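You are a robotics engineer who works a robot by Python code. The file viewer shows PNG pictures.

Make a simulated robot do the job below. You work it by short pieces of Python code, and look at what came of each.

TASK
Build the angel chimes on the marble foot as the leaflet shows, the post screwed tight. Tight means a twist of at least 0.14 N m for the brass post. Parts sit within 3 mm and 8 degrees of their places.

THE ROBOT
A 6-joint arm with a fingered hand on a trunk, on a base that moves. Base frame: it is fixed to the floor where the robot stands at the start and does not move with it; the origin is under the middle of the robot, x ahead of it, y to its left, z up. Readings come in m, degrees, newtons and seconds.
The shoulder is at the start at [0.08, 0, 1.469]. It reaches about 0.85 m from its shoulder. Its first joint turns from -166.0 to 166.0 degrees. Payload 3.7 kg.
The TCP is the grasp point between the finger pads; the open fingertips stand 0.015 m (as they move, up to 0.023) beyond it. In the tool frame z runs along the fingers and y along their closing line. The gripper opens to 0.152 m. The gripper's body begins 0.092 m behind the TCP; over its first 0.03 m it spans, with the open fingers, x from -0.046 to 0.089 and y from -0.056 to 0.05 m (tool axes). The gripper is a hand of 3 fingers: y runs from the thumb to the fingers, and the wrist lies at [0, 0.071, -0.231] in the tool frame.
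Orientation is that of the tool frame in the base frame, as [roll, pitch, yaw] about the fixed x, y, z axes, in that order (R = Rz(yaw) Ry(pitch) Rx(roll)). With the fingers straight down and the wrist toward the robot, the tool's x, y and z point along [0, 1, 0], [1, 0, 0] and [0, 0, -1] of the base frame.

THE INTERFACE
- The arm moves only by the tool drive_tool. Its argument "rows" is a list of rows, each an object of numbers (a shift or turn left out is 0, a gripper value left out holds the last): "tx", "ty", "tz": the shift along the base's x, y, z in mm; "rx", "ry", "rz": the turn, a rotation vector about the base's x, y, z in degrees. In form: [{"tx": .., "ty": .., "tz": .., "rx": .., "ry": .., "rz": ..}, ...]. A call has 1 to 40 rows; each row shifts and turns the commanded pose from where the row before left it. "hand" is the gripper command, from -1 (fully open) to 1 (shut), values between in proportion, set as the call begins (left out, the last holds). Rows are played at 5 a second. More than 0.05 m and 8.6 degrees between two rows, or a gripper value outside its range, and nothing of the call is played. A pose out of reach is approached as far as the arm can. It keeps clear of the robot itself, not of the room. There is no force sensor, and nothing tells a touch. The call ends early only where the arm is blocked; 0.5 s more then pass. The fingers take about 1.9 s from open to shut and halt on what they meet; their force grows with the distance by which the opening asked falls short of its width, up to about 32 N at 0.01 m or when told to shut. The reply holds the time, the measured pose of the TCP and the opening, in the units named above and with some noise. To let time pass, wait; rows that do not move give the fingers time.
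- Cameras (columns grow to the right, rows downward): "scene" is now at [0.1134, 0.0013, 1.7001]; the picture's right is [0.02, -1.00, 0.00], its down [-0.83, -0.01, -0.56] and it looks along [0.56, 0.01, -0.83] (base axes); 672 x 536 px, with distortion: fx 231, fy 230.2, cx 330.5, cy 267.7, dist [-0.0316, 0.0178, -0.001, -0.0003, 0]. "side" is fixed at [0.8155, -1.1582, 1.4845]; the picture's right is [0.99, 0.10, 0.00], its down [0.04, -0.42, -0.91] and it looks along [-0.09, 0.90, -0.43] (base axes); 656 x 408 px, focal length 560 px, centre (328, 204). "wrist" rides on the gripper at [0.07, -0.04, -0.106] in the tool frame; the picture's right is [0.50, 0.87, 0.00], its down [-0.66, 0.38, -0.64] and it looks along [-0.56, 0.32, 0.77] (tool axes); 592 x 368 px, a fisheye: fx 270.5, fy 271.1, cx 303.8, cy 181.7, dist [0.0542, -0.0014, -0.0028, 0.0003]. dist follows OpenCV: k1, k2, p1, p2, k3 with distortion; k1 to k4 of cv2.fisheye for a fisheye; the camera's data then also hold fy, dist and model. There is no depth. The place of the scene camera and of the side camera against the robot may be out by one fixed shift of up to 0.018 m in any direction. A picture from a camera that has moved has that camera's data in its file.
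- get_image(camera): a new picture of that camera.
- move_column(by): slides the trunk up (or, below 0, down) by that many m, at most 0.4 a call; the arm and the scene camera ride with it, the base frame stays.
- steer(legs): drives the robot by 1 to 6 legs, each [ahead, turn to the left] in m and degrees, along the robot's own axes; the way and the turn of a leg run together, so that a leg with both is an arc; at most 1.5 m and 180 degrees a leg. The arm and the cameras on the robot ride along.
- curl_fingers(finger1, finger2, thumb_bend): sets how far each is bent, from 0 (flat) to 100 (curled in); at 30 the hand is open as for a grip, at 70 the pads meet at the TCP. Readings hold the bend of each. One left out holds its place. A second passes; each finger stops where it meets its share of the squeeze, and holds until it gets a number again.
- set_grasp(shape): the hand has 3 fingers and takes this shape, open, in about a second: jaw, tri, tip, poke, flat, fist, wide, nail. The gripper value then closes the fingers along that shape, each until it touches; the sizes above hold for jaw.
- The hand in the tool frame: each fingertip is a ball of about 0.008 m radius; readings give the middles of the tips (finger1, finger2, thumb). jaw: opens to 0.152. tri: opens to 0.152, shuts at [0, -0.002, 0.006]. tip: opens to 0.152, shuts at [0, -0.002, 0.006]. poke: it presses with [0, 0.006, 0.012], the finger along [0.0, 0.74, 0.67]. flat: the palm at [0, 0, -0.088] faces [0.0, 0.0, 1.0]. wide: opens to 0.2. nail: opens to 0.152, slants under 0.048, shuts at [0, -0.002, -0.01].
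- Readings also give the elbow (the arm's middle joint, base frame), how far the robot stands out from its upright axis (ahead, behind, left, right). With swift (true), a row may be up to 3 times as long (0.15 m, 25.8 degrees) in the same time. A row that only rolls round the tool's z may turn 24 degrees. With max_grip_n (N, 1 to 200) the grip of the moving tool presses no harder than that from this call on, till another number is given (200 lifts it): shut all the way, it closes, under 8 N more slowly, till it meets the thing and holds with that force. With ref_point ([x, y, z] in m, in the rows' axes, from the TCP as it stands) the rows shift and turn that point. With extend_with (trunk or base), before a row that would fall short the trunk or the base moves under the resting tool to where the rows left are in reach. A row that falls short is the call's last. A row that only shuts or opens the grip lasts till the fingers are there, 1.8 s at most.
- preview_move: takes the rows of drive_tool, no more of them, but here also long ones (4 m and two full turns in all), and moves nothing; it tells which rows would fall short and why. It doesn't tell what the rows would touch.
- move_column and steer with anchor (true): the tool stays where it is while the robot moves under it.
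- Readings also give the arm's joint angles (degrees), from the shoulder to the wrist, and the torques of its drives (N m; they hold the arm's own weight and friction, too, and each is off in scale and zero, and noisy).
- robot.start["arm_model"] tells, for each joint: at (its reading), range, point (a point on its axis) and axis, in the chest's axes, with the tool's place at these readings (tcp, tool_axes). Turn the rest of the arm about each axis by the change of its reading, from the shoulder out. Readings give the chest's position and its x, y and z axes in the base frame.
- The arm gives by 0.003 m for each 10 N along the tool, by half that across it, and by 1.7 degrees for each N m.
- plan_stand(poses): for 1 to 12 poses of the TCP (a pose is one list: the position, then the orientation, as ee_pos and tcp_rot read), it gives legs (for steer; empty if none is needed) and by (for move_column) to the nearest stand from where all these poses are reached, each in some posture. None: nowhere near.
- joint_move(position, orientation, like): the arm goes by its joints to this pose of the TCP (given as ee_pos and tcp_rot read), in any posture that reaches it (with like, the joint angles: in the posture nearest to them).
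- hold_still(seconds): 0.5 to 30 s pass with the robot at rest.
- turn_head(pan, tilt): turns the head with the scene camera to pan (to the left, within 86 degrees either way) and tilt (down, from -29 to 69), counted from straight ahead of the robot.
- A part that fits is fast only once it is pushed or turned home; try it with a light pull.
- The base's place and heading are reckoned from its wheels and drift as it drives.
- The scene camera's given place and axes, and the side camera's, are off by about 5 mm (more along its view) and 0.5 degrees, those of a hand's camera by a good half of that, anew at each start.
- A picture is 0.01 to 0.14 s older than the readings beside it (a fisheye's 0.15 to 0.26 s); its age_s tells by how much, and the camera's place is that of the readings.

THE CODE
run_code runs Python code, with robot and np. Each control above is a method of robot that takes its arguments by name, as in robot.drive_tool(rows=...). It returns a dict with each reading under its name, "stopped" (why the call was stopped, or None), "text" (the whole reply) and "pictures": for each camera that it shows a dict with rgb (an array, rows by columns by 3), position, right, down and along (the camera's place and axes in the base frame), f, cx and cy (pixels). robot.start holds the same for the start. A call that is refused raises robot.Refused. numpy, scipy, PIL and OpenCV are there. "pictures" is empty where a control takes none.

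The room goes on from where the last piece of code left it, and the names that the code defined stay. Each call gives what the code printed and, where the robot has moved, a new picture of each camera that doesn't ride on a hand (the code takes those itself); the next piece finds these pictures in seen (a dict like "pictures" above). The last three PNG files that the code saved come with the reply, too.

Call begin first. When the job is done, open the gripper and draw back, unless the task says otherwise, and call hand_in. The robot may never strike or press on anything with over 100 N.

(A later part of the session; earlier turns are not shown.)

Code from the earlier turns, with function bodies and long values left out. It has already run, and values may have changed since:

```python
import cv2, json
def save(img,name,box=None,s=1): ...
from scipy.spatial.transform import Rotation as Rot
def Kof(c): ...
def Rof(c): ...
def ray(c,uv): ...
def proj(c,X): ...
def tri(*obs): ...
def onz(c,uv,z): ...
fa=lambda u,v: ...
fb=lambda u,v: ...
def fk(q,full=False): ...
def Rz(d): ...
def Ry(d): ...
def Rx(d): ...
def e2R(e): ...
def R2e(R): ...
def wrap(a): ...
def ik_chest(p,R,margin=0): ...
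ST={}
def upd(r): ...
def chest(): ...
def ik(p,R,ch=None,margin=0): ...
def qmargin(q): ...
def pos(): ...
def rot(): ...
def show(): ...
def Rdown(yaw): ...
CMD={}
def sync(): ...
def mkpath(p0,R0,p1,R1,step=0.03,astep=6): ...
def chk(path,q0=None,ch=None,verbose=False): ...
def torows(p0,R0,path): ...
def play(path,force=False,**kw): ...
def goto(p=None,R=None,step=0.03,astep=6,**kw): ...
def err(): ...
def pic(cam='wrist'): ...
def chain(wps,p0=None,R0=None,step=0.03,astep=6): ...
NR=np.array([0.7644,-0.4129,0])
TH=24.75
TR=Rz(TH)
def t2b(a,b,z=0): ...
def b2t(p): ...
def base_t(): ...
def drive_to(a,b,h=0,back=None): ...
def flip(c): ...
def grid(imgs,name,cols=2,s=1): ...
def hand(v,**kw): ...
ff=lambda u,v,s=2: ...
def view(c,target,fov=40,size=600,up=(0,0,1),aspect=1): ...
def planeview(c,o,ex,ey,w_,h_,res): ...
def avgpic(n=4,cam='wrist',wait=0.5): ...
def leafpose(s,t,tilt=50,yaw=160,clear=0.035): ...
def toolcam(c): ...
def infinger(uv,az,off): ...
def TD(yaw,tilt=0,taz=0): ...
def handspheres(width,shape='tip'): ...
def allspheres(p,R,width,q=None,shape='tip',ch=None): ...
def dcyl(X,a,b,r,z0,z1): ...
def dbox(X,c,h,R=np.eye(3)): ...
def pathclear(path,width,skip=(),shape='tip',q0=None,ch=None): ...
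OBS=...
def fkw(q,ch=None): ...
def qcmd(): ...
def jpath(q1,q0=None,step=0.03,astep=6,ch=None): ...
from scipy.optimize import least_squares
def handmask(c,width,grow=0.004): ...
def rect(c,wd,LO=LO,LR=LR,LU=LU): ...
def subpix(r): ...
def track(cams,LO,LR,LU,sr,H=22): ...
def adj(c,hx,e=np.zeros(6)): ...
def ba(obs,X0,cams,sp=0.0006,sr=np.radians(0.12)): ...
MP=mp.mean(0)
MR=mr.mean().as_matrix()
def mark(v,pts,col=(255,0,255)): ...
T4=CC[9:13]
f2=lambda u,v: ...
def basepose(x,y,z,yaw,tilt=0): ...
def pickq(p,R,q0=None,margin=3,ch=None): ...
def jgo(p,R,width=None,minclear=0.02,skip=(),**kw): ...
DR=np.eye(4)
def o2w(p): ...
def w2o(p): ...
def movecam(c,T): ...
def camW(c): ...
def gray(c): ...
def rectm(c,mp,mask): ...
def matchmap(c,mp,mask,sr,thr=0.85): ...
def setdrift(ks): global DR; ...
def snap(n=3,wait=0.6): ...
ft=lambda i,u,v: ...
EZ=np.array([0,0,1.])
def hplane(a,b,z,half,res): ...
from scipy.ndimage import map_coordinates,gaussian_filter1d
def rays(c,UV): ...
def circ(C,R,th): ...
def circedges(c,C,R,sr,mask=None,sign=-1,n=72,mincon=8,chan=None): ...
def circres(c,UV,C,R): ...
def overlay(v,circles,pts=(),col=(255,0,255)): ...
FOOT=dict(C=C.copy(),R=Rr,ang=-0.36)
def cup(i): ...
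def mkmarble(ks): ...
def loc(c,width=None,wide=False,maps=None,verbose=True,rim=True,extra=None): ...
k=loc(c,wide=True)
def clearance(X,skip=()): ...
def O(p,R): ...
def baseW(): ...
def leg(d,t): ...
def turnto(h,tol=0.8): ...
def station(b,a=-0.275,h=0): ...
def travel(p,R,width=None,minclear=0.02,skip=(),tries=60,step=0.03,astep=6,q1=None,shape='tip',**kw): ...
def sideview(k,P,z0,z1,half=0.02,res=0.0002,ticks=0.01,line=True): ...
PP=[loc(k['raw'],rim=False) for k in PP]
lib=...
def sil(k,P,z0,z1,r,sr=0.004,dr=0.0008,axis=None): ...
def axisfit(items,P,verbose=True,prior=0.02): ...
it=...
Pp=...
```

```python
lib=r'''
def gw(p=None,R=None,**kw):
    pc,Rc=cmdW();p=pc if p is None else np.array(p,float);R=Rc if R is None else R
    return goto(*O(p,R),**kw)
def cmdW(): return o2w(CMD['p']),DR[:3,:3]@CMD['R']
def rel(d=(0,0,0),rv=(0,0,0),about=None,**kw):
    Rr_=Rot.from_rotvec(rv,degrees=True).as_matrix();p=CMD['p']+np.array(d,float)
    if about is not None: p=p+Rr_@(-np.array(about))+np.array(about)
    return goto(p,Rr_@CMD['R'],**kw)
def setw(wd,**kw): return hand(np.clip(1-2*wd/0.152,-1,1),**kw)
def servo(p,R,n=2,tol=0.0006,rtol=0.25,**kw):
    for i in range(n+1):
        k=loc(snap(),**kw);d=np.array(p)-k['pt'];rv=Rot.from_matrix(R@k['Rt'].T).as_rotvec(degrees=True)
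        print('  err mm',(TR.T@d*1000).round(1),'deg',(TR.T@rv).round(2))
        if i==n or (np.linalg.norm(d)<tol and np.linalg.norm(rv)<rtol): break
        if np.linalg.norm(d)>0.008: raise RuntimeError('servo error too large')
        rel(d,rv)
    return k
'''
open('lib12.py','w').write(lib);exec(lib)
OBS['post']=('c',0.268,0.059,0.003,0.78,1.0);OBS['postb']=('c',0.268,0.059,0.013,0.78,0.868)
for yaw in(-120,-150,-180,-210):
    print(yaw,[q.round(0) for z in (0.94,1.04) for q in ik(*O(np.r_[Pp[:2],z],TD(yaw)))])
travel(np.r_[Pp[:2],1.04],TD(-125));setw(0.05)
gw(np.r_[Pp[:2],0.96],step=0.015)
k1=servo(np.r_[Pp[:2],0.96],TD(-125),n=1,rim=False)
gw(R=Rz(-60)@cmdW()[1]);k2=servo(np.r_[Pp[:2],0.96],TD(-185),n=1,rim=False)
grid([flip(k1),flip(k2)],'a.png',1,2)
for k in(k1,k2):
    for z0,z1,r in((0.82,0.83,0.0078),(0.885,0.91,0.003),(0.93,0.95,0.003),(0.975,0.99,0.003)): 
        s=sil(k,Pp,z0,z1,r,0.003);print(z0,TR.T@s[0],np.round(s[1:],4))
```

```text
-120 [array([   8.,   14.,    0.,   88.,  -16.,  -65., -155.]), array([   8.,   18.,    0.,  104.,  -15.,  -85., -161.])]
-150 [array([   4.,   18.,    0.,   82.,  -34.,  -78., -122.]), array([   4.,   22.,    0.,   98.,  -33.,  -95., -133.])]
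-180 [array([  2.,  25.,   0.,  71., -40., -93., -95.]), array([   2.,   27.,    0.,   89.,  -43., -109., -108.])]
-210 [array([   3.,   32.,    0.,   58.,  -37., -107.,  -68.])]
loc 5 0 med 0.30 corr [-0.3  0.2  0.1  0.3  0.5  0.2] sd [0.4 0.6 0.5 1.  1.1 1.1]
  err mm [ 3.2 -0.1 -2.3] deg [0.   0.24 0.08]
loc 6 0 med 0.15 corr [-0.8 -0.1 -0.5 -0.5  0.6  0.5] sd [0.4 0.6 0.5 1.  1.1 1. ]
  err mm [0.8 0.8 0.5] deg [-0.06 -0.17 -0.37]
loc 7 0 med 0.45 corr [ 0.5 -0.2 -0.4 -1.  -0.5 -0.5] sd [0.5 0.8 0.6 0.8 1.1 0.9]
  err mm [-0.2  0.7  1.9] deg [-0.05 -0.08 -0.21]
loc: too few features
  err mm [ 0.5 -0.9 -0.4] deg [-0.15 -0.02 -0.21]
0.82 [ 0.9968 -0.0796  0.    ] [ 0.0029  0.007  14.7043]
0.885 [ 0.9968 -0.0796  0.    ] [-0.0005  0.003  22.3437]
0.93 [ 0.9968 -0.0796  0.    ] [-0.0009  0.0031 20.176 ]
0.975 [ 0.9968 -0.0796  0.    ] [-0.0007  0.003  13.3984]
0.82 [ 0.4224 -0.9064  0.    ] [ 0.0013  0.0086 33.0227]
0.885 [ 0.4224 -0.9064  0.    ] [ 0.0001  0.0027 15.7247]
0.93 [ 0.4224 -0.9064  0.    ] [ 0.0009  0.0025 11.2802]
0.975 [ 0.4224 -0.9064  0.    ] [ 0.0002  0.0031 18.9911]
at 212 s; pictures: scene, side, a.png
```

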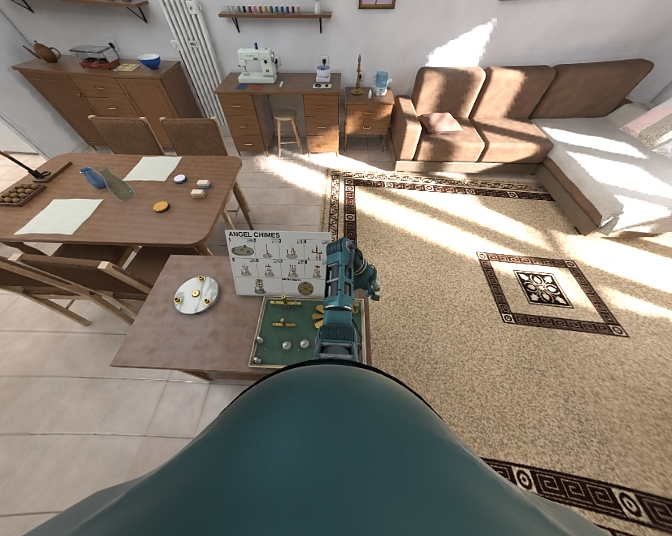

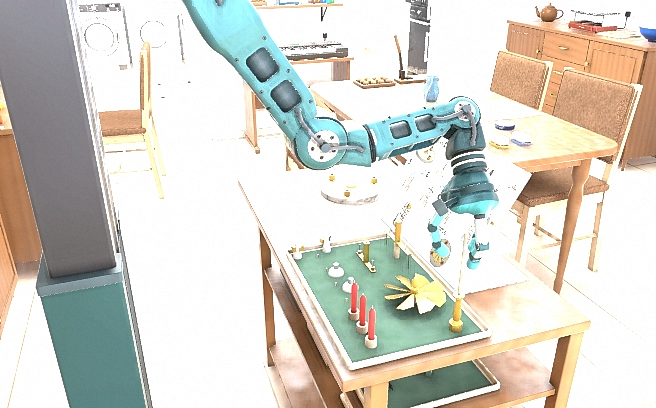

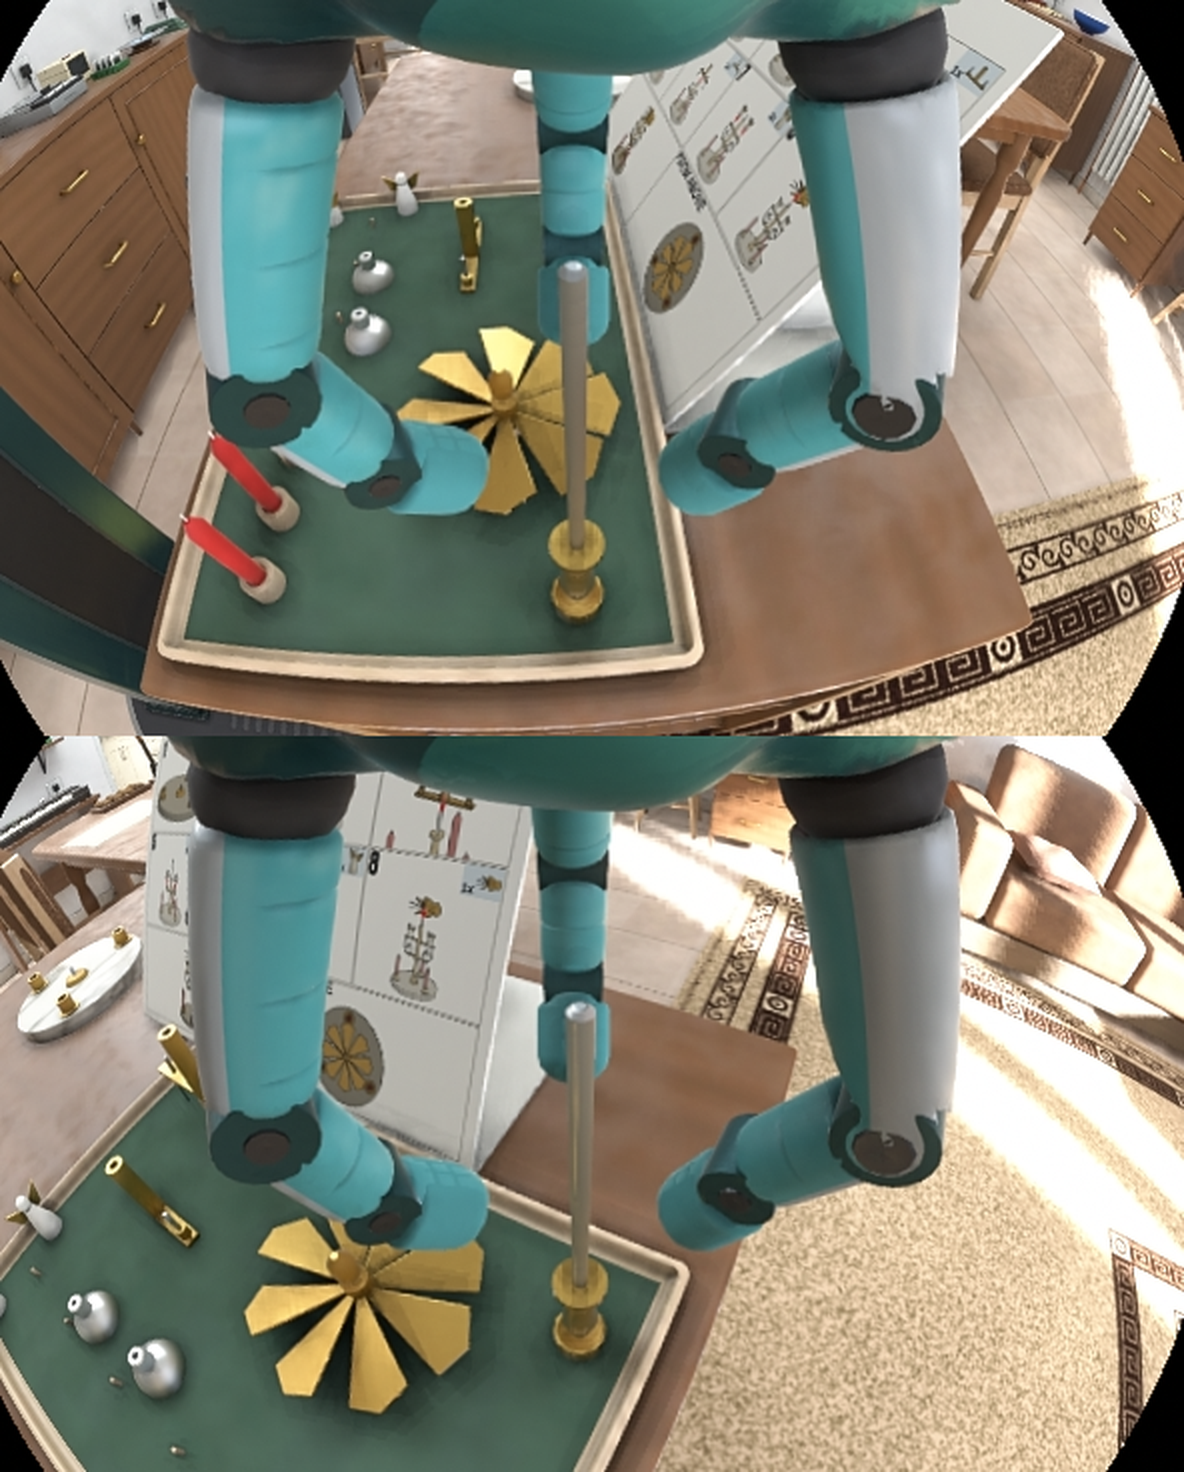

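```python
X_,e=tri((k1,f2(572,270)),(k2,f2(578,1012)));print('top',b2t(X_),e)
Pp=np.r_[X_[:2],0]*0.5+Pp*0.5
gw(R=Rz(25)@cmdW()[1]);rel([0,0,-0.018],step=0.01)
Rg=TD(-160);pg=np.r_[Pp[:2],0.942]+Rg@np.array([0,0.0008,0])
k3=servo(pg,Rg,n=2,rim=False)
setw(0.02);k3=loc(snap(),rim=False)
r=hand(1,max_grip_n=12);upd(robot.hold_still(seconds=1));print(r['text'])
k4=loc(snap(),rim=False);print(ST['fingertips'],ST['gripper_width'])
grid([flip(k3)[100:368,150:430],flip(k4)[100:368,150:430]],'a.png',2,2.6)
```

```text
top [0.2669 0.0589 1.0008] [0.0003 0.0003]
loc 3 0 med 0.13 corr [ 0.3 -0.6 -0.8 -0.8 -0.1 -0.2] sd [0.4 0.7 0.6 1.  1.1 1.1]
  err mm [-0.9 -0.1  0.4] deg [ 0.01 -0.    0.01]
loc 3 0 med 0.09 corr [ 0.2 -0.6 -0.7 -0.8 -0.1 -0.1] sd [0.4 0.7 0.6 1.  1.1 1.1]
  err mm [-0.8 -0.1  0.3] deg [ 0.01 -0.    0.01]
loc 3 0 med 0.07 corr [-0.1 -0.1 -0.1 -0.1  0.   0.1] sd [0.4 0.7 0.6 1.  1.1 1.1]
  err mm [-0.  -0.1 -0.7] deg [ 0.08 -0.03 -0.06]
loc 3 0 med 0.08 corr [-0.1 -0.2 -0.2 -0.2  0.   0.1] sd [0.4 0.7 0.6 1.  1.1 1.1]
clock: 220.2
ee_pos: [0.9888, -0.2418, 0.942]
tcp_rot: [180.0, 0.1, -134.4]
gripper_width: 0.0015
shape: tip
bend: [69.0, 70.0, 70.0]
fingertips: [[0.0083, 0.005, 0.0062], [-0.0071, 0.0041, 0.0067], [-0.0003, -0.0072, 0.0055]]
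joint angles: [2.7, 20.1, 0.0, 78.9, -36.8, -83.2, -112.9]
joint torques: [0.08, 11.24, -0.25, 5.03, -0.48, 0.18, -0.01]
elbow: [0.6976, -0.2988, 1.1628]
joints allow a turn about the tool's z of: [70.0, -50.0]
trunk travel left (down, up): [-0.83, 0.01]
robot x, y, heading: [0.487, -0.389, 26.1]
stands out: [0.571, 0.268, 0.304, 0.304]
chest position: [0.4883, -0.3918, 1.4741]
chest axes: [[0.8975, 0.4411, -0.0002], [-0.4411, 0.8975, -0.0001], [0.0001, 0.0002, 1.0]]
head pan, tilt: [0.9, 55.7]
loc 3 0 med 0.44 corr [-0.1 -0.1 -0.1 -0.2  0.   0.3] sd [0.4 0.7 0.6 1.  1.1 1.1]
[[0.0095, 0.005, 0.0048], [-0.0071, 0.0041, 0.0067], [-0.0003, -0.0072, 0.0055]] 0.0016
at 222 s; pictures: scene, side, a.png
```

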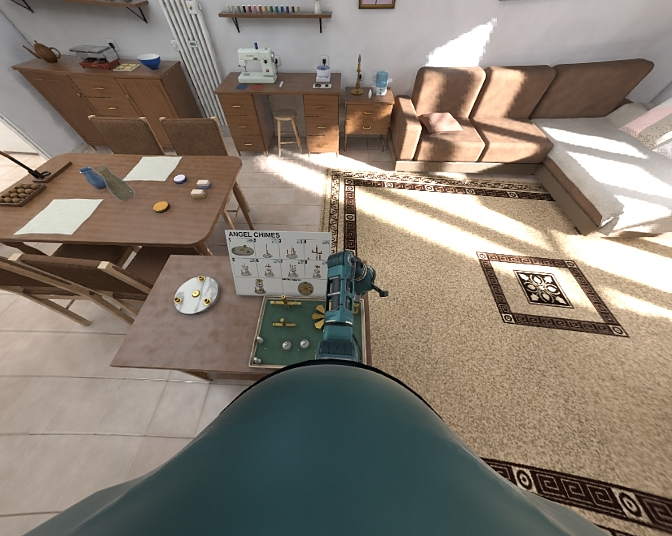

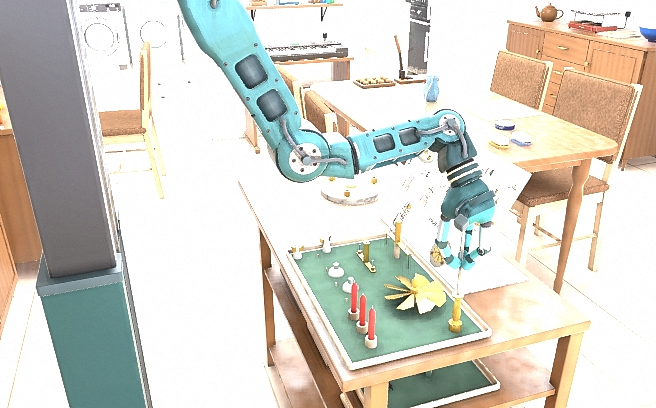

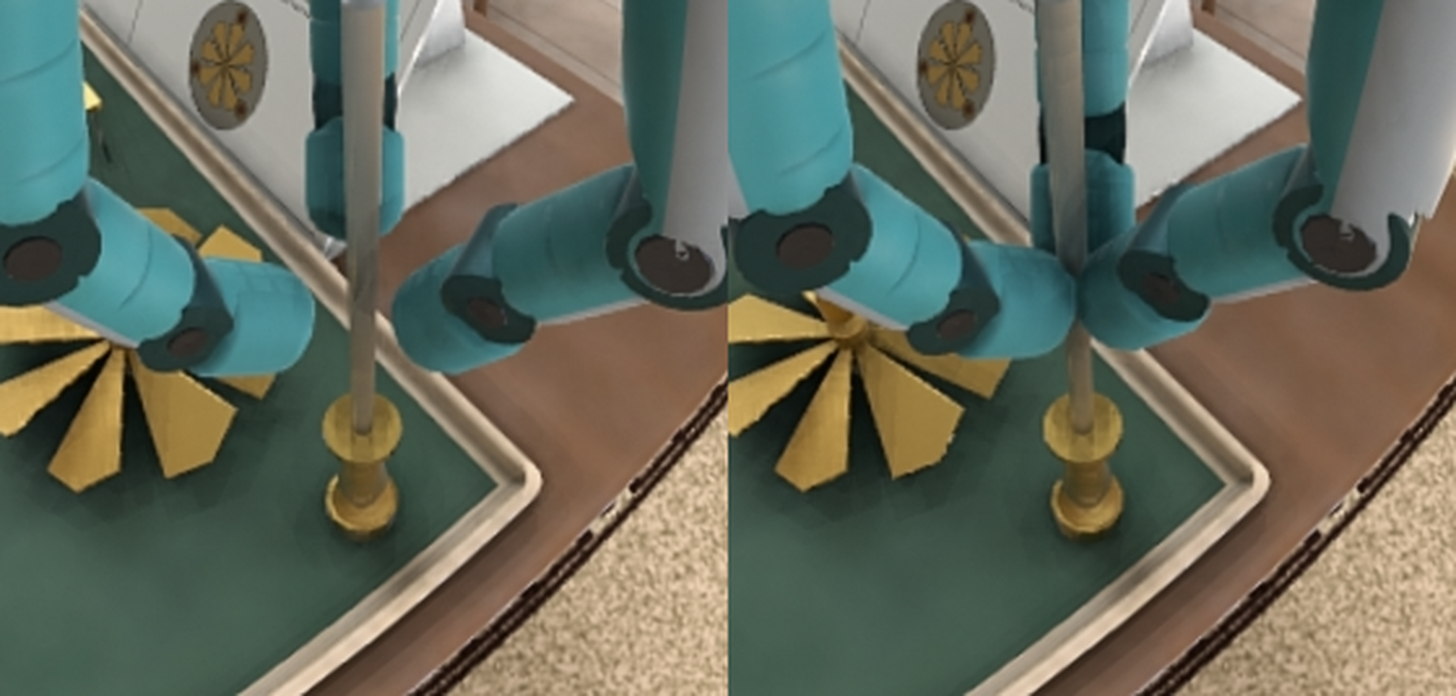

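```python
rel([0,0,0.015],step=0.005);k5=loc(snap(),rim=False);print(ST['fingertips'],ST['gripper_width'],ST['joint torques'])
lib=r'''
def incam(k):
    t=dict(k);t['position']=MP.copy();t['right'],t['down'],t['along']=MR;return t
def ring(C,ax,r,n=36):
    e1=np.cross(ax,[0.3,0.9,0.1]);e1/=np.linalg.norm(e1);e2=np.cross(ax,e1);th=np.arange(n)*2*np.pi/n
    return C+r*(np.cos(th)[:,None]*e1+np.sin(th)[:,None]*e2)
def dots(v,X,col=(255,0,255),im=None,r=1.0):
    im=v['rgb'].copy() if im is None else im
    for q in np.atleast_2d(proj(v,X)): cv2.circle(im,(int(q[0]*8),int(q[1]*8)),int(8*r),col,-1,cv2.LINE_AA,3)
    return im
'''
open('lib13.py','w').write(lib);exec(lib)
def postpts(B,ax):
    return np.r_[ring(B+ax*0.017,ax,0.0126),ring(B+ax*0.0815,ax,0.0105),ring(B+ax*0.0815,ax,0.003,12),ring(B+ax*0.2155,ax,0.003,12),ring(B+ax*0.2168,ax,0.0018,8),ring(B,ax,0.0126,18)]
B3=k3['Rt'].T@(np.r_[Pp[:2],0.784]-k3['pt']);a3=k3['Rt'].T@EZ;print(B3,a3)
UP=(0,0,-1)
ims=[]
for h,fov in((0.2155,10),(0.05,16)):
  for k in(k3,k4,k5):
    v=view(incam(k),B3+a3*h,fov,450,UP);ims.append(dots(v,postpts(B3,a3)))
grid(ims,'a.png',3)
```

```text
loc 3 0 med 0.22 corr [ 0.6 -0.7 -0.7 -0.8 -0.3 -0.4] sd [0.4 0.7 0.6 1.  1.1 1.1]
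[[0.0088, 0.0039, 0.0067], [-0.0071, 0.0041, 0.0067], [-0.0008, -0.0062, 0.0063]] 0.0017 [0.04, 11.85, -0.21, 5.13, -0.53, 0.26, 0.02]
[-0.0001 -0.0007  0.1587] [ 0.001  -0.0013 -1.    ]
at 223 s; pictures: scene, side, a.png
```

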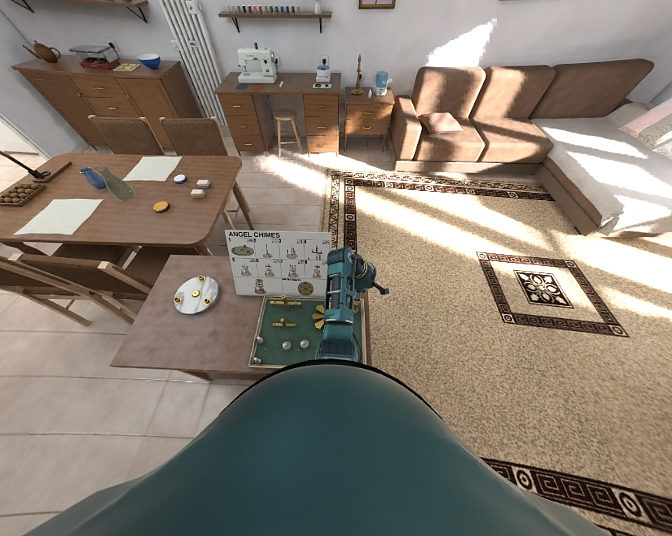

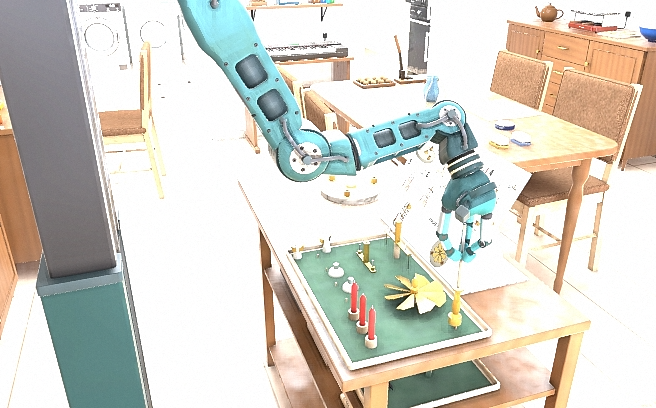

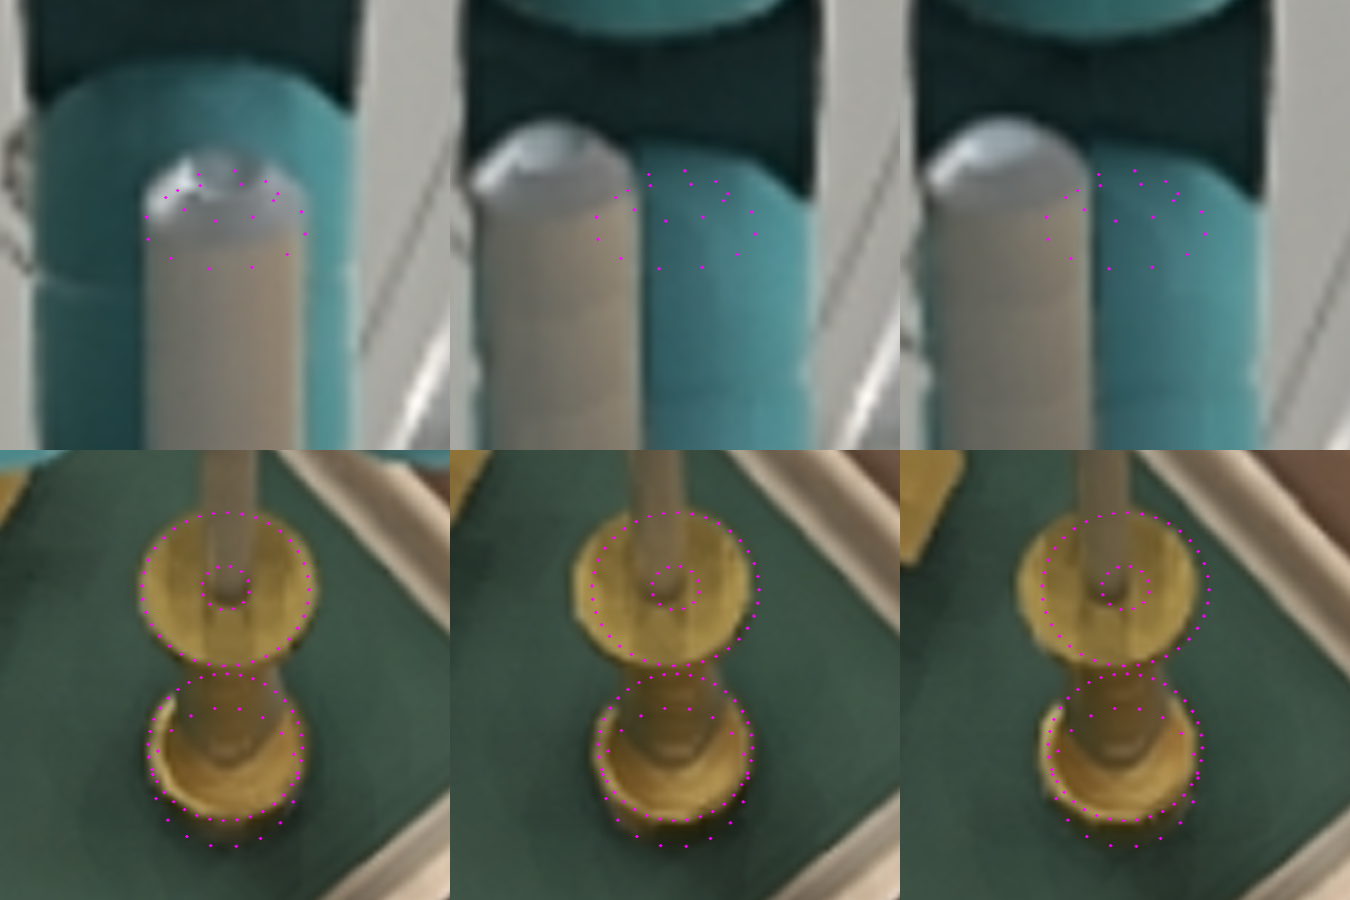

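```python
lib=r'''
def edgefit(k,model,x0,sig,srs=(4,2,1.5),mincon=6,verbose=True,mask=None):
    """model(x) -> 3D points, 3D tangents, weights. Fits x so the projected contour lies on colour edges."""
    rgb=k['rgb'].astype(float);x=np.array(x0,float);sig=np.array(sig,float)
    for sr in srs:
        X,T,W=model(x,k);uv=proj(k,X);t=proj(k,X+T*1e-4)-uv;t/=np.linalg.norm(t,axis=1)[:,None];n=np.c_[t[:,1],-t[:,0]]
        s=np.arange(-sr-2,sr+2.01,0.1);Q=uv[:,None,:]+s[None,:,None]*n[:,None,:]
        pr=sum(np.stack([map_coordinates(rgb[...,i],[Q[...,1]+o*t[:,1:2],Q[...,0]+o*t[:,0:1]],order=1,mode='nearest') for i in range(3)],2) for o in(-0.7,0,0.7))/3
        g=np.linalg.norm(gaussian_filter1d(pr,5,axis=1,order=1),axis=2)*10;g[:,np.abs(s)>sr]=0;gw_=g*np.exp(-0.5*(s/sr)**2)
        i=gw_.argmax(1)
        for _ in range(5):
            ar=np.arange(len(i));i=np.clip(i+np.sign(g[ar,np.minimum(i+1,len(s)-1)]-g[ar,np.maximum(i-1,0)]).astype(int)*(g[ar,i]<np.maximum(g[ar,np.minimum(i+1,len(s)-1)],g[ar,np.maximum(i-1,0)])),0,len(s)-1)
        con=g[np.arange(len(i)),i];ok=(con>mincon)&(np.abs(s[i])<sr-0.15)&(uv[:,0]>2)&(uv[:,0]<589)&(uv[:,1]>2)&(uv[:,1]<365)
        if mask is not None: ok&=mask[uv[:,1].clip(0,367).astype(int),uv[:,0].clip(0,591).astype(int)]==0
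        tg=uv+s[i][:,None]*n
        fr=lambda x:(((proj(k,model(x,k)[0])-tg)*n).sum(1)*W)[ok]/0.4
        for it in range(3):
            e=fr(x);w_=1/np.sqrt(1+(e/max(1.5,2*np.median(np.abs(e))))**2) if len(e) else e
            so=least_squares(lambda x:np.r_[fr(x)*w_,(x-x0)/sig],x,x_scale=sig,diff_step=None);x=so.x
    if verbose: print('edgefit',ok.sum(),'/',len(ok),'med px %.2f'%(np.median(np.abs(fr(x)))*0.4),x.round(2),'sd',np.sqrt(np.diag(np.linalg.inv(so.jac.T@so.jac))).round(2))
    return x
def frame(ax,P,k):
    d=k['position']-P;e1=d-ax*(d@ax);e1/=np.linalg.norm(e1);return e1,np.cross(ax,e1),np.linalg.norm(d-ax*(d@ax))
def m_arc(k,C,ax,r,a0,a1,n,w=1):
    e1,e2,_=frame(ax,C,k);th=np.radians(np.linspace(a0,a1,n))[:,None]
    return C+r*(np.cos(th)*e1+np.sin(th)*e2),-np.sin(th)*e1+np.cos(th)*e2,np.full(n,float(w))
def m_cyl(k,B,ax,r,h0,h1,n,w=1,r1=None):
    e1,e2,d=frame(ax,B,k);c=r/d;s=np.sqrt(1-c*c);h=np.linspace(h0,h1,n)[:,None];rr=np.linspace(r,r if r1 is None else r1,n)[:,None]
    X=np.r_[B+h*ax+rr*(c*e1+s*e2),B+h*ax+rr*(c*e1-s*e2)];return X,np.tile(ax,(2*n,1)),np.full(2*n,float(w))
def cat(*ms): return tuple(np.concatenate([m[i] for m in ms]) for i in range(3))
def axpose(x,hg,sgn=-1):
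    ax=np.array([np.tan(np.radians(x[3])),np.tan(np.radians(x[4])),sgn]);ax/=np.linalg.norm(ax);return np.array(x[:3])*1e-3-ax*hg,ax
'''
open('lib14.py','w').write(lib);exec(lib)
PM=dict(rr=3.0,rc=11.0,hc=81.5,rn=12.8,hn=17,ht=216.3)
def post_m(x,k,PM=PM):
    B,ax=axpose(x,0.152);p={a:b*1e-3 for a,b in PM.items()}
    return cat(m_cyl(k,B,ax,p['rr'],0.18,0.212,12),m_cyl(k,B,ax,p['rr'],0.103,0.118,6),m_arc(k,B+ax*p['hc'],ax,p['rc'],40,155,9),m_arc(k,B+ax*p['hc'],ax,p['rc'],-40,-155,9),
      m_arc(k,B+ax*p['hn'],ax,p['rn'],-105,105,16,0.7),m_arc(k,B+ax*p['ht'],ax,p['rr'],-50,50,5,0.7))
x3=np.r_[(B3+a3*0.152)*1000,np.degrees(a3[:2])]
ks_=list(PM)
xx=edgefit(incam(k3),lambda x,k:post_m(x,k,dict(zip(ks_,x[5:]))),np.r_[x3,list(PM.values())],[.5,.5,.5,.1,.1]+[0.3,1,1,1,1,1]);PM.update(zip(ks_,xx[5:]))
x4=edgefit(incam(k4),post_m,xx[:5]+[1.5,2.6,0,0.6,1],[3,3,0.3,3,3])
x5=edgefit(incam(k5),post_m,x4,[3,3,0.3,3,3])
ims=[]
for k,x in((k3,xx),(k4,x4),(k5,x5)):
    v=view(incam(k),np.array([0,0,0.008]),56,1000,UP,0.45);ims.append(dots(v,post_m(x,incam(k))[0]))
grid(ims,'a.png',3)
```

```text
edgefit 73 / 75 med px 0.13 [ -0.2   -0.88   6.62   0.13   0.03   3.08  11.07  81.83  12.72  17.06 216.32] sd [0.28 0.16 0.44 0.08 0.05 0.03 0.09 0.64 0.18 0.84 0.44]
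edgefit 72 / 75 med px 0.18 [0.72 2.54 6.47 0.12 1.33] sd [0.25 0.16 0.26 0.11 0.08]
edgefit 67 / 75 med px 0.11 [ 0.81  2.68  6.33 -0.07  1.12] sd [0.25 0.16 0.26 0.11 0.08]
at 223 s; pictures: a.png
```

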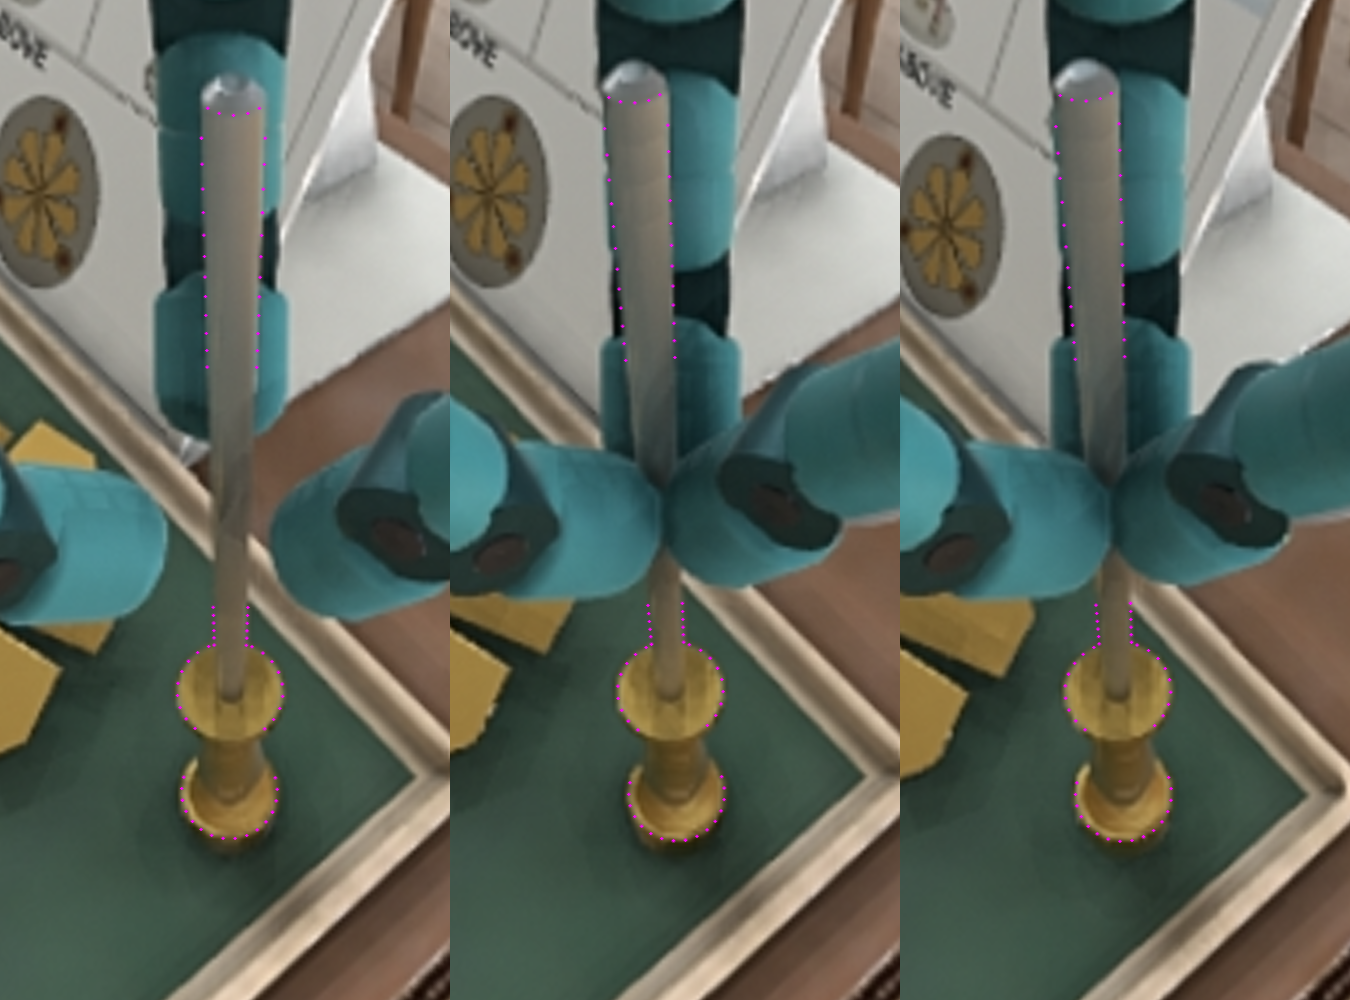

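```python
OBS.pop('post');OBS.pop('postb')
gw(np.r_[Pp[:2],1.03],TD(-140),step=0.015,astep=4)
goto(*basepose(0.50,-0.02,1.085,-135),step=0.015,astep=4)
k6=snap();x6=edgefit(incam(k6),post_m,x5,[2,2,1,2,2]);show()
station(0.75,-0.262)
c=snap();k=loc(c,wide=True);x7=edgefit(incam(c),post_m,x6,[2,2,1,2,2]);save(flip(c),'b.png',None,2);show()
```

```text
edgefit 53 / 75 med px 0.45 [ 2.18  3.02  5.73 -0.35  0.63] sd [0.53 0.37 0.6  0.22 0.16]
t 227.7 pos [0.9414, -0.186, 1.0857] rot [179.8, 0.3, -108.8] w 0.0025 q [-5.0, 20.4, 0.0, 111.7, -29.9, -101.9, -144.3] base [0.487, -0.3889, 26.1] chz 1.4745 stopped None
mid [ -0.324   0.748 -88.689]
base [-0.262  0.747 -0.089]
loc 15 54 med 0.36 corr [ 0.   0.4 -0.  -0.3  0.3  2.3] sd [0.7 0.6 0.4 1.4 1.4 2.3]
edgefit 45 / 75 med px 0.38 [ 3.18  2.8   4.94 -0.5   0.41] sd [0.5  0.35 0.58 0.22 0.16]
t 246.8 pos [0.6719, 0.3506, 1.0909] rot [179.8, 0.3, -109.6] w 0.0022 q [-4.9, 21.5, 0.0, 112.7, -30.1, -103.6, -145.3] base [0.2142, 0.15, 25.5] chz 1.4701 stopped None
at 247 s; pictures: scene, side, b.png
```

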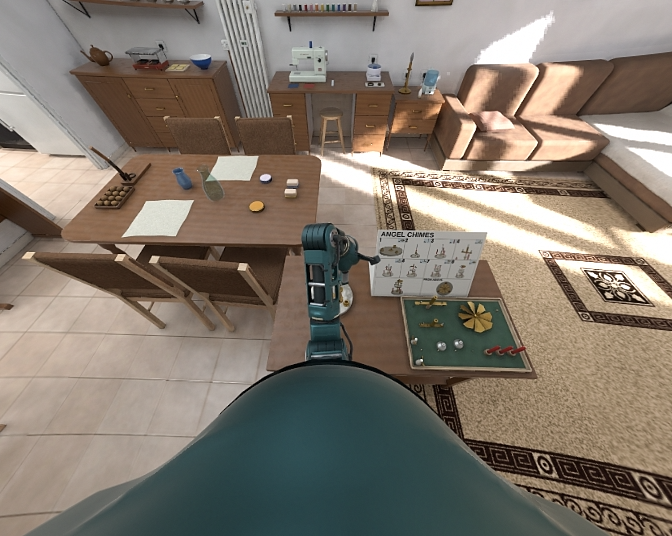

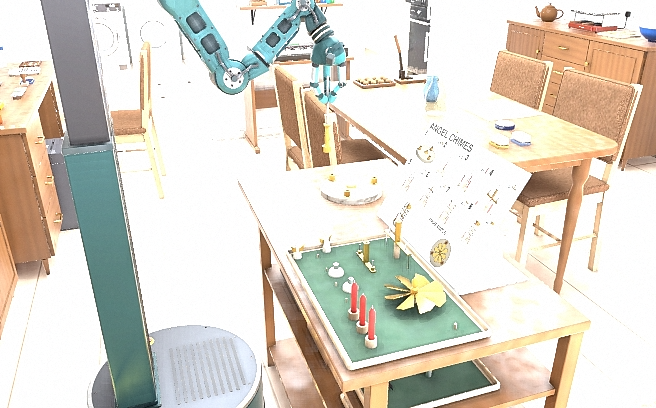

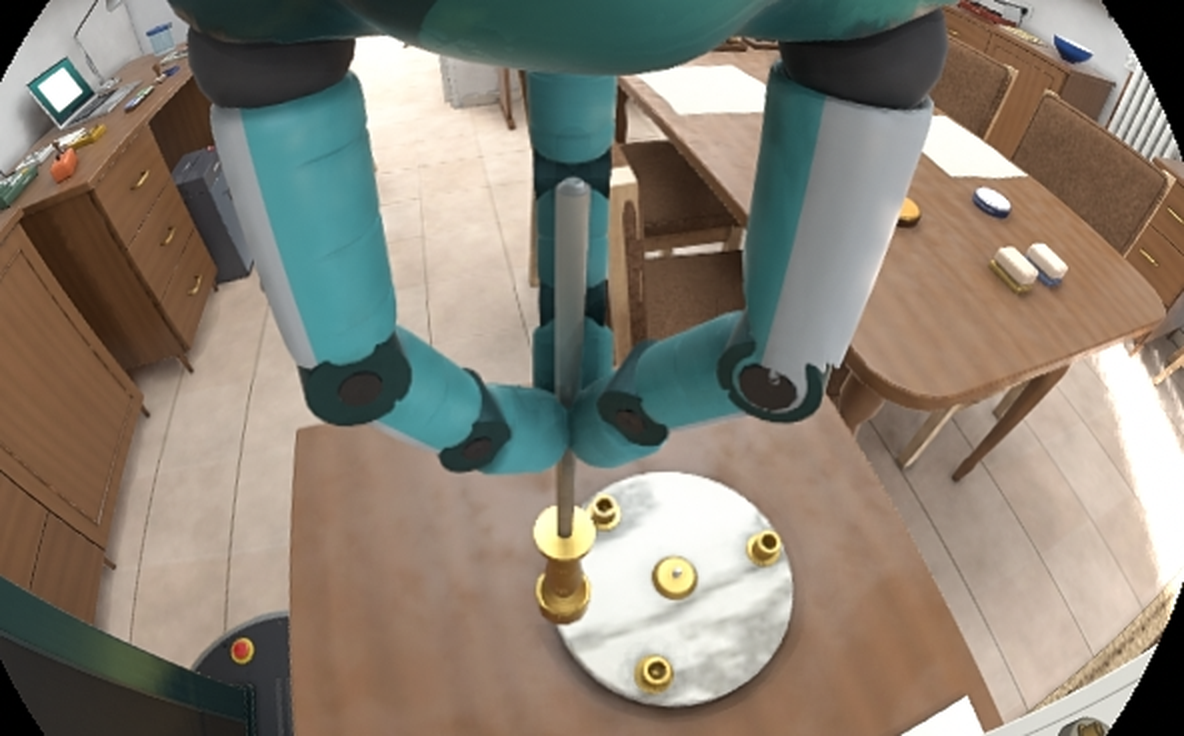

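```python
setdrift([k])
def post_init(c,top,col,nut):
    t=incam(c)
    def f(x):
        B,ax=axpose(x,0.152);return np.r_[(proj(t,[B+ax*0.2172,B+ax*0.0818,B+ax*0.017])-[ff(*top),ff(*col),ff(*nut)]).ravel(),(x[:3]-[0.8,2,6.4])/[2,2,0.7]]
    return least_squares(f,[0,2,6.4,0,0]).x
xi=post_init(c,(572,186),(564,533),(563,595));print(xi)
x7=edgefit(incam(c),post_m,xi,[2,2,0.7,2,2])
def Ralign(axt,yaw):
    R=TD(yaw);v=R@axt;rv=np.cross(v,EZ);n=np.linalg.norm(rv)
    return Rot.from_rotvec(rv/max(n,1e-12)*np.arcsin(min(n,1))).as_matrix()@R
def posepost(x,zb,yaw):
    B,ax=axpose(x,0.152);R=Ralign(ax,yaw);return np.r_[FOOT['C'][:2],zb]-R@B,R
p,R=posepost(x7,0.84,-108);gw(p,R,step=0.012,astep=4)
k8=loc(snap());x8=edgefit(incam(k8),post_m,x7,[2,2,0.7,2,2]);show()
v=view(incam(k8),np.array([0,0,0.008]),60,1000,UP,0.6);save(dots(v,post_m(x8,incam(k8))[0]),'a.png')
```

```text
drift at tool mm [ 1.1443 -0.7302  0.1813] rot deg [-0.0179 -0.013  -0.707 ]
[ 1.1664  2.0445  6.6096 -2.7643 -0.2302]
edgefit 71 / 75 med px 0.20 [ 0.92  1.97  5.92 -2.02 -0.61] sd [0.36 0.22 0.39 0.16 0.1 ]
loc 7 49 med 0.29 corr [ 1.5 -0.3 -0.7 -0.7 -0.8  0.5] sd [0.4 0.4 0.2 1.  1.  1.1]
edgefit 67 / 75 med px 0.17 [ 0.06  2.43  6.62 -2.71 -1.31] sd [0.38 0.23 0.4  0.17 0.09]
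t 251.0 pos [0.7355, 0.4148, 1.0037] rot [-179.3, 2.4, -82.8] w 0.0012 q [-3.8, 24.9, 0.0, 85.5, -13.0, -71.7, -157.5] base [0.2141, 0.15, 25.5] chz 1.4698 stopped None
at 251 s; pictures: scene, side, a.png
```

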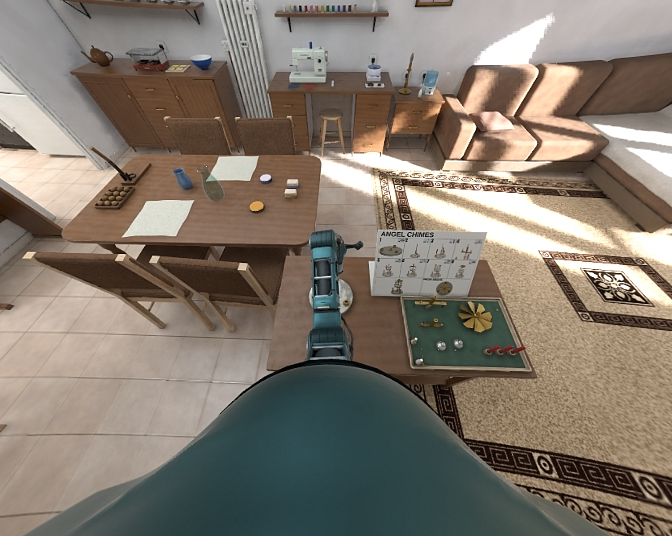

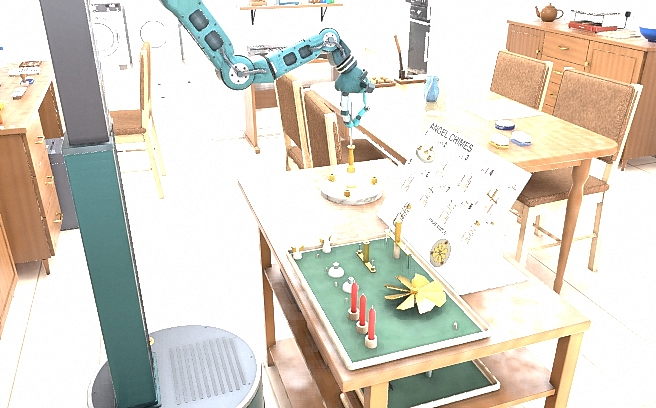

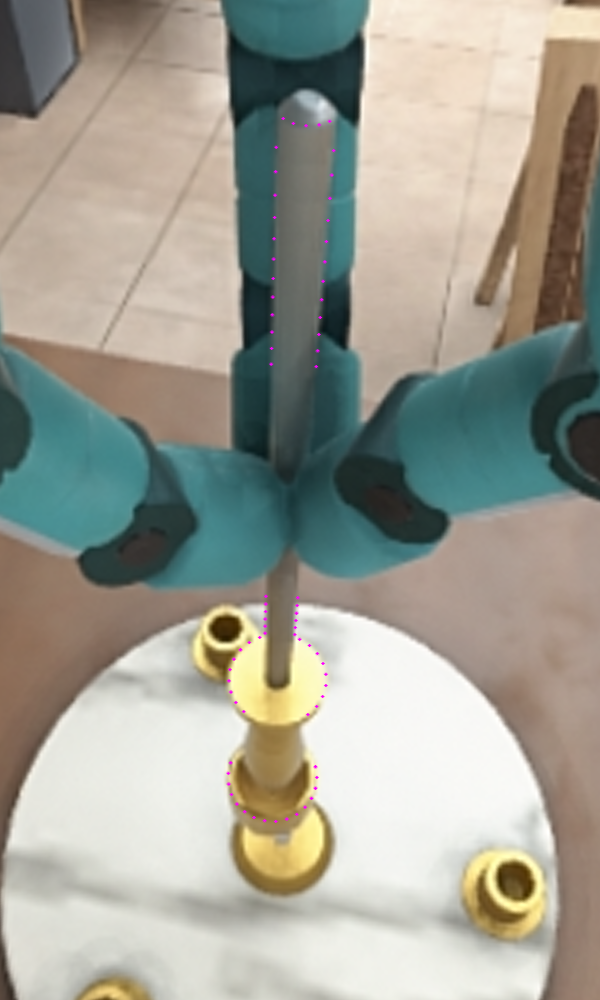

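```python
def poststate(k,x):
    B,ax=axpose(x,0.152);Bw=k['pt']+k['Rt']@B;aw=k['Rt']@ax
    print('  bottom vs stud mm',(TR.T@(Bw-np.r_[FOOT['C'][:2],0])*1000).round(1),'tilt deg',np.degrees(TR.T@aw)[:2].round(2));return Bw,aw
poststate(k8,x8);xp=x8
for i in range(4):
    k=loc(snap(2,1.0),verbose=False);xp=edgefit(incam(k),post_m,xp,[2,2,0.7,2,2],verbose=False);print(ST['clock'],xp.round(2),ST['fingertips']);poststate(k,xp)
```

```text
bottom vs stud mm [ -3.9  -0.2 845.2] tilt deg [0.7  0.24]
252.0 [ 0.08  2.52  6.45 -2.69 -0.12] [[0.0094, 0.0051, 0.0051], [-0.0071, 0.004, 0.0061], [-0.0004, -0.0072, 0.0064]]
  bottom vs stud mm [ -1.1  -1.  845.2] tilt deg [-0.43  0.59]
253.0 [-0.06  2.51  6.32 -2.71 -0.02] [[0.0094, 0.0051, 0.0051], [-0.0071, 0.004, 0.0061], [-0.0004, -0.0072, 0.0064]]
  bottom vs stud mm [ -0.8  -1.1 845.4] tilt deg [-0.52  0.65]
254.0 [-0.06  2.69  7.55 -3.63 -0.12] [[0.0094, 0.0051, 0.0051], [-0.0071, 0.004, 0.0061], [-0.0004, -0.0072, 0.0064]]
  bottom vs stud mm [ -2.   -3.2 844.2] tilt deg [-0.13  1.5 ]
255.0 [ 0.11  2.58  7.38 -3.91  0.38] [[0.0094, 0.0051, 0.0051], [-0.0071, 0.004, 0.0061], [-0.0004, -0.0072, 0.0064]]
  bottom vs stud mm [ -0.9  -4.6 844.4] tilt deg [-0.52  1.91]
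at 255 s; pictures: scene, side
```

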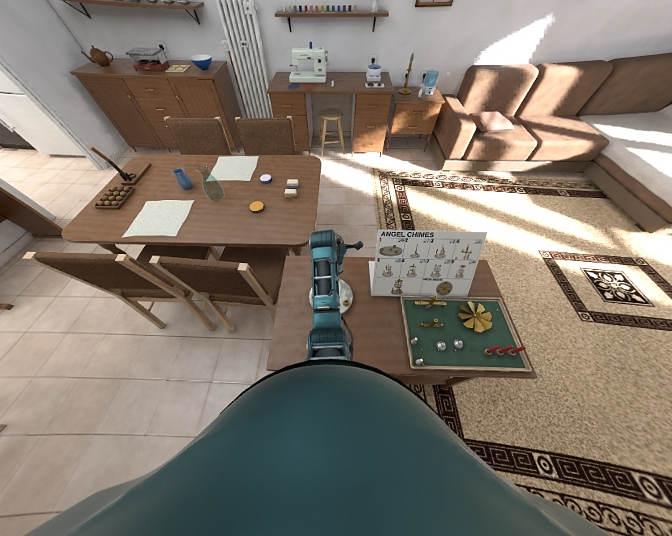

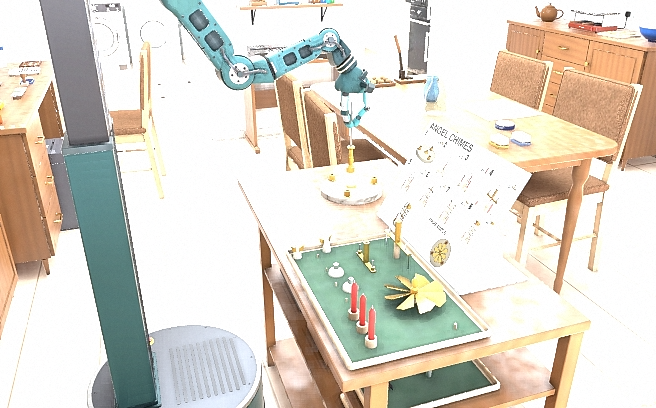

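```python
seq=[snap(1,0.5) for i in range(10)]
grid([view(incam(s),np.array([0,0,0.13]),14,300,UP)['rgb'] for s in seq],'a.png',5)
g0=gray(seq[0]);uv=proj(incam(seq[0]),axpose(xp,0.152)[0]+axpose(xp,0.152)[1]*np.array([[0.017],[0.082],[0.217]])).round().astype(int)
for s in seq:
    g=gray(s);o=[]
    for u,v in uv:
        r=subpix(cv2.matchTemplate(g[v-20:v+21,u-20:u+21],g0[v-10:v+11,u-10:u+11],cv2.TM_CCOEFF_NORMED));o+=[r[0]-10,r[1]-10]
    print(np.round(o,2))
print(ST['clock'])
```

```text
[-0.02  0.   -0.    0.09  0.   -0.04]
[ 1.45  2.22  0.85  1.29 -1.77 -1.4 ]
[-0.15  0.76 -0.18  0.55  0.13 -0.42]
[ 1.    0.74  0.62  0.4  -1.86 -0.6 ]
[-0.3   0.19 -0.25  0.18  0.23 -0.1 ]
[ 0.97  0.64  0.55  0.26 -1.81 -0.31]
[-0.13  0.87 -0.18  0.61 -0.24 -0.08]
[ 0.2   0.78  0.02  0.4  -1.07 -0.53]
[-2.43 -1.72 -1.94 -0.96  2.29  1.09]
[ 0.5  -1.02  0.28 -0.74 -1.15  0.35]
260.1
at 260 s; pictures: scene, side, a.png
```

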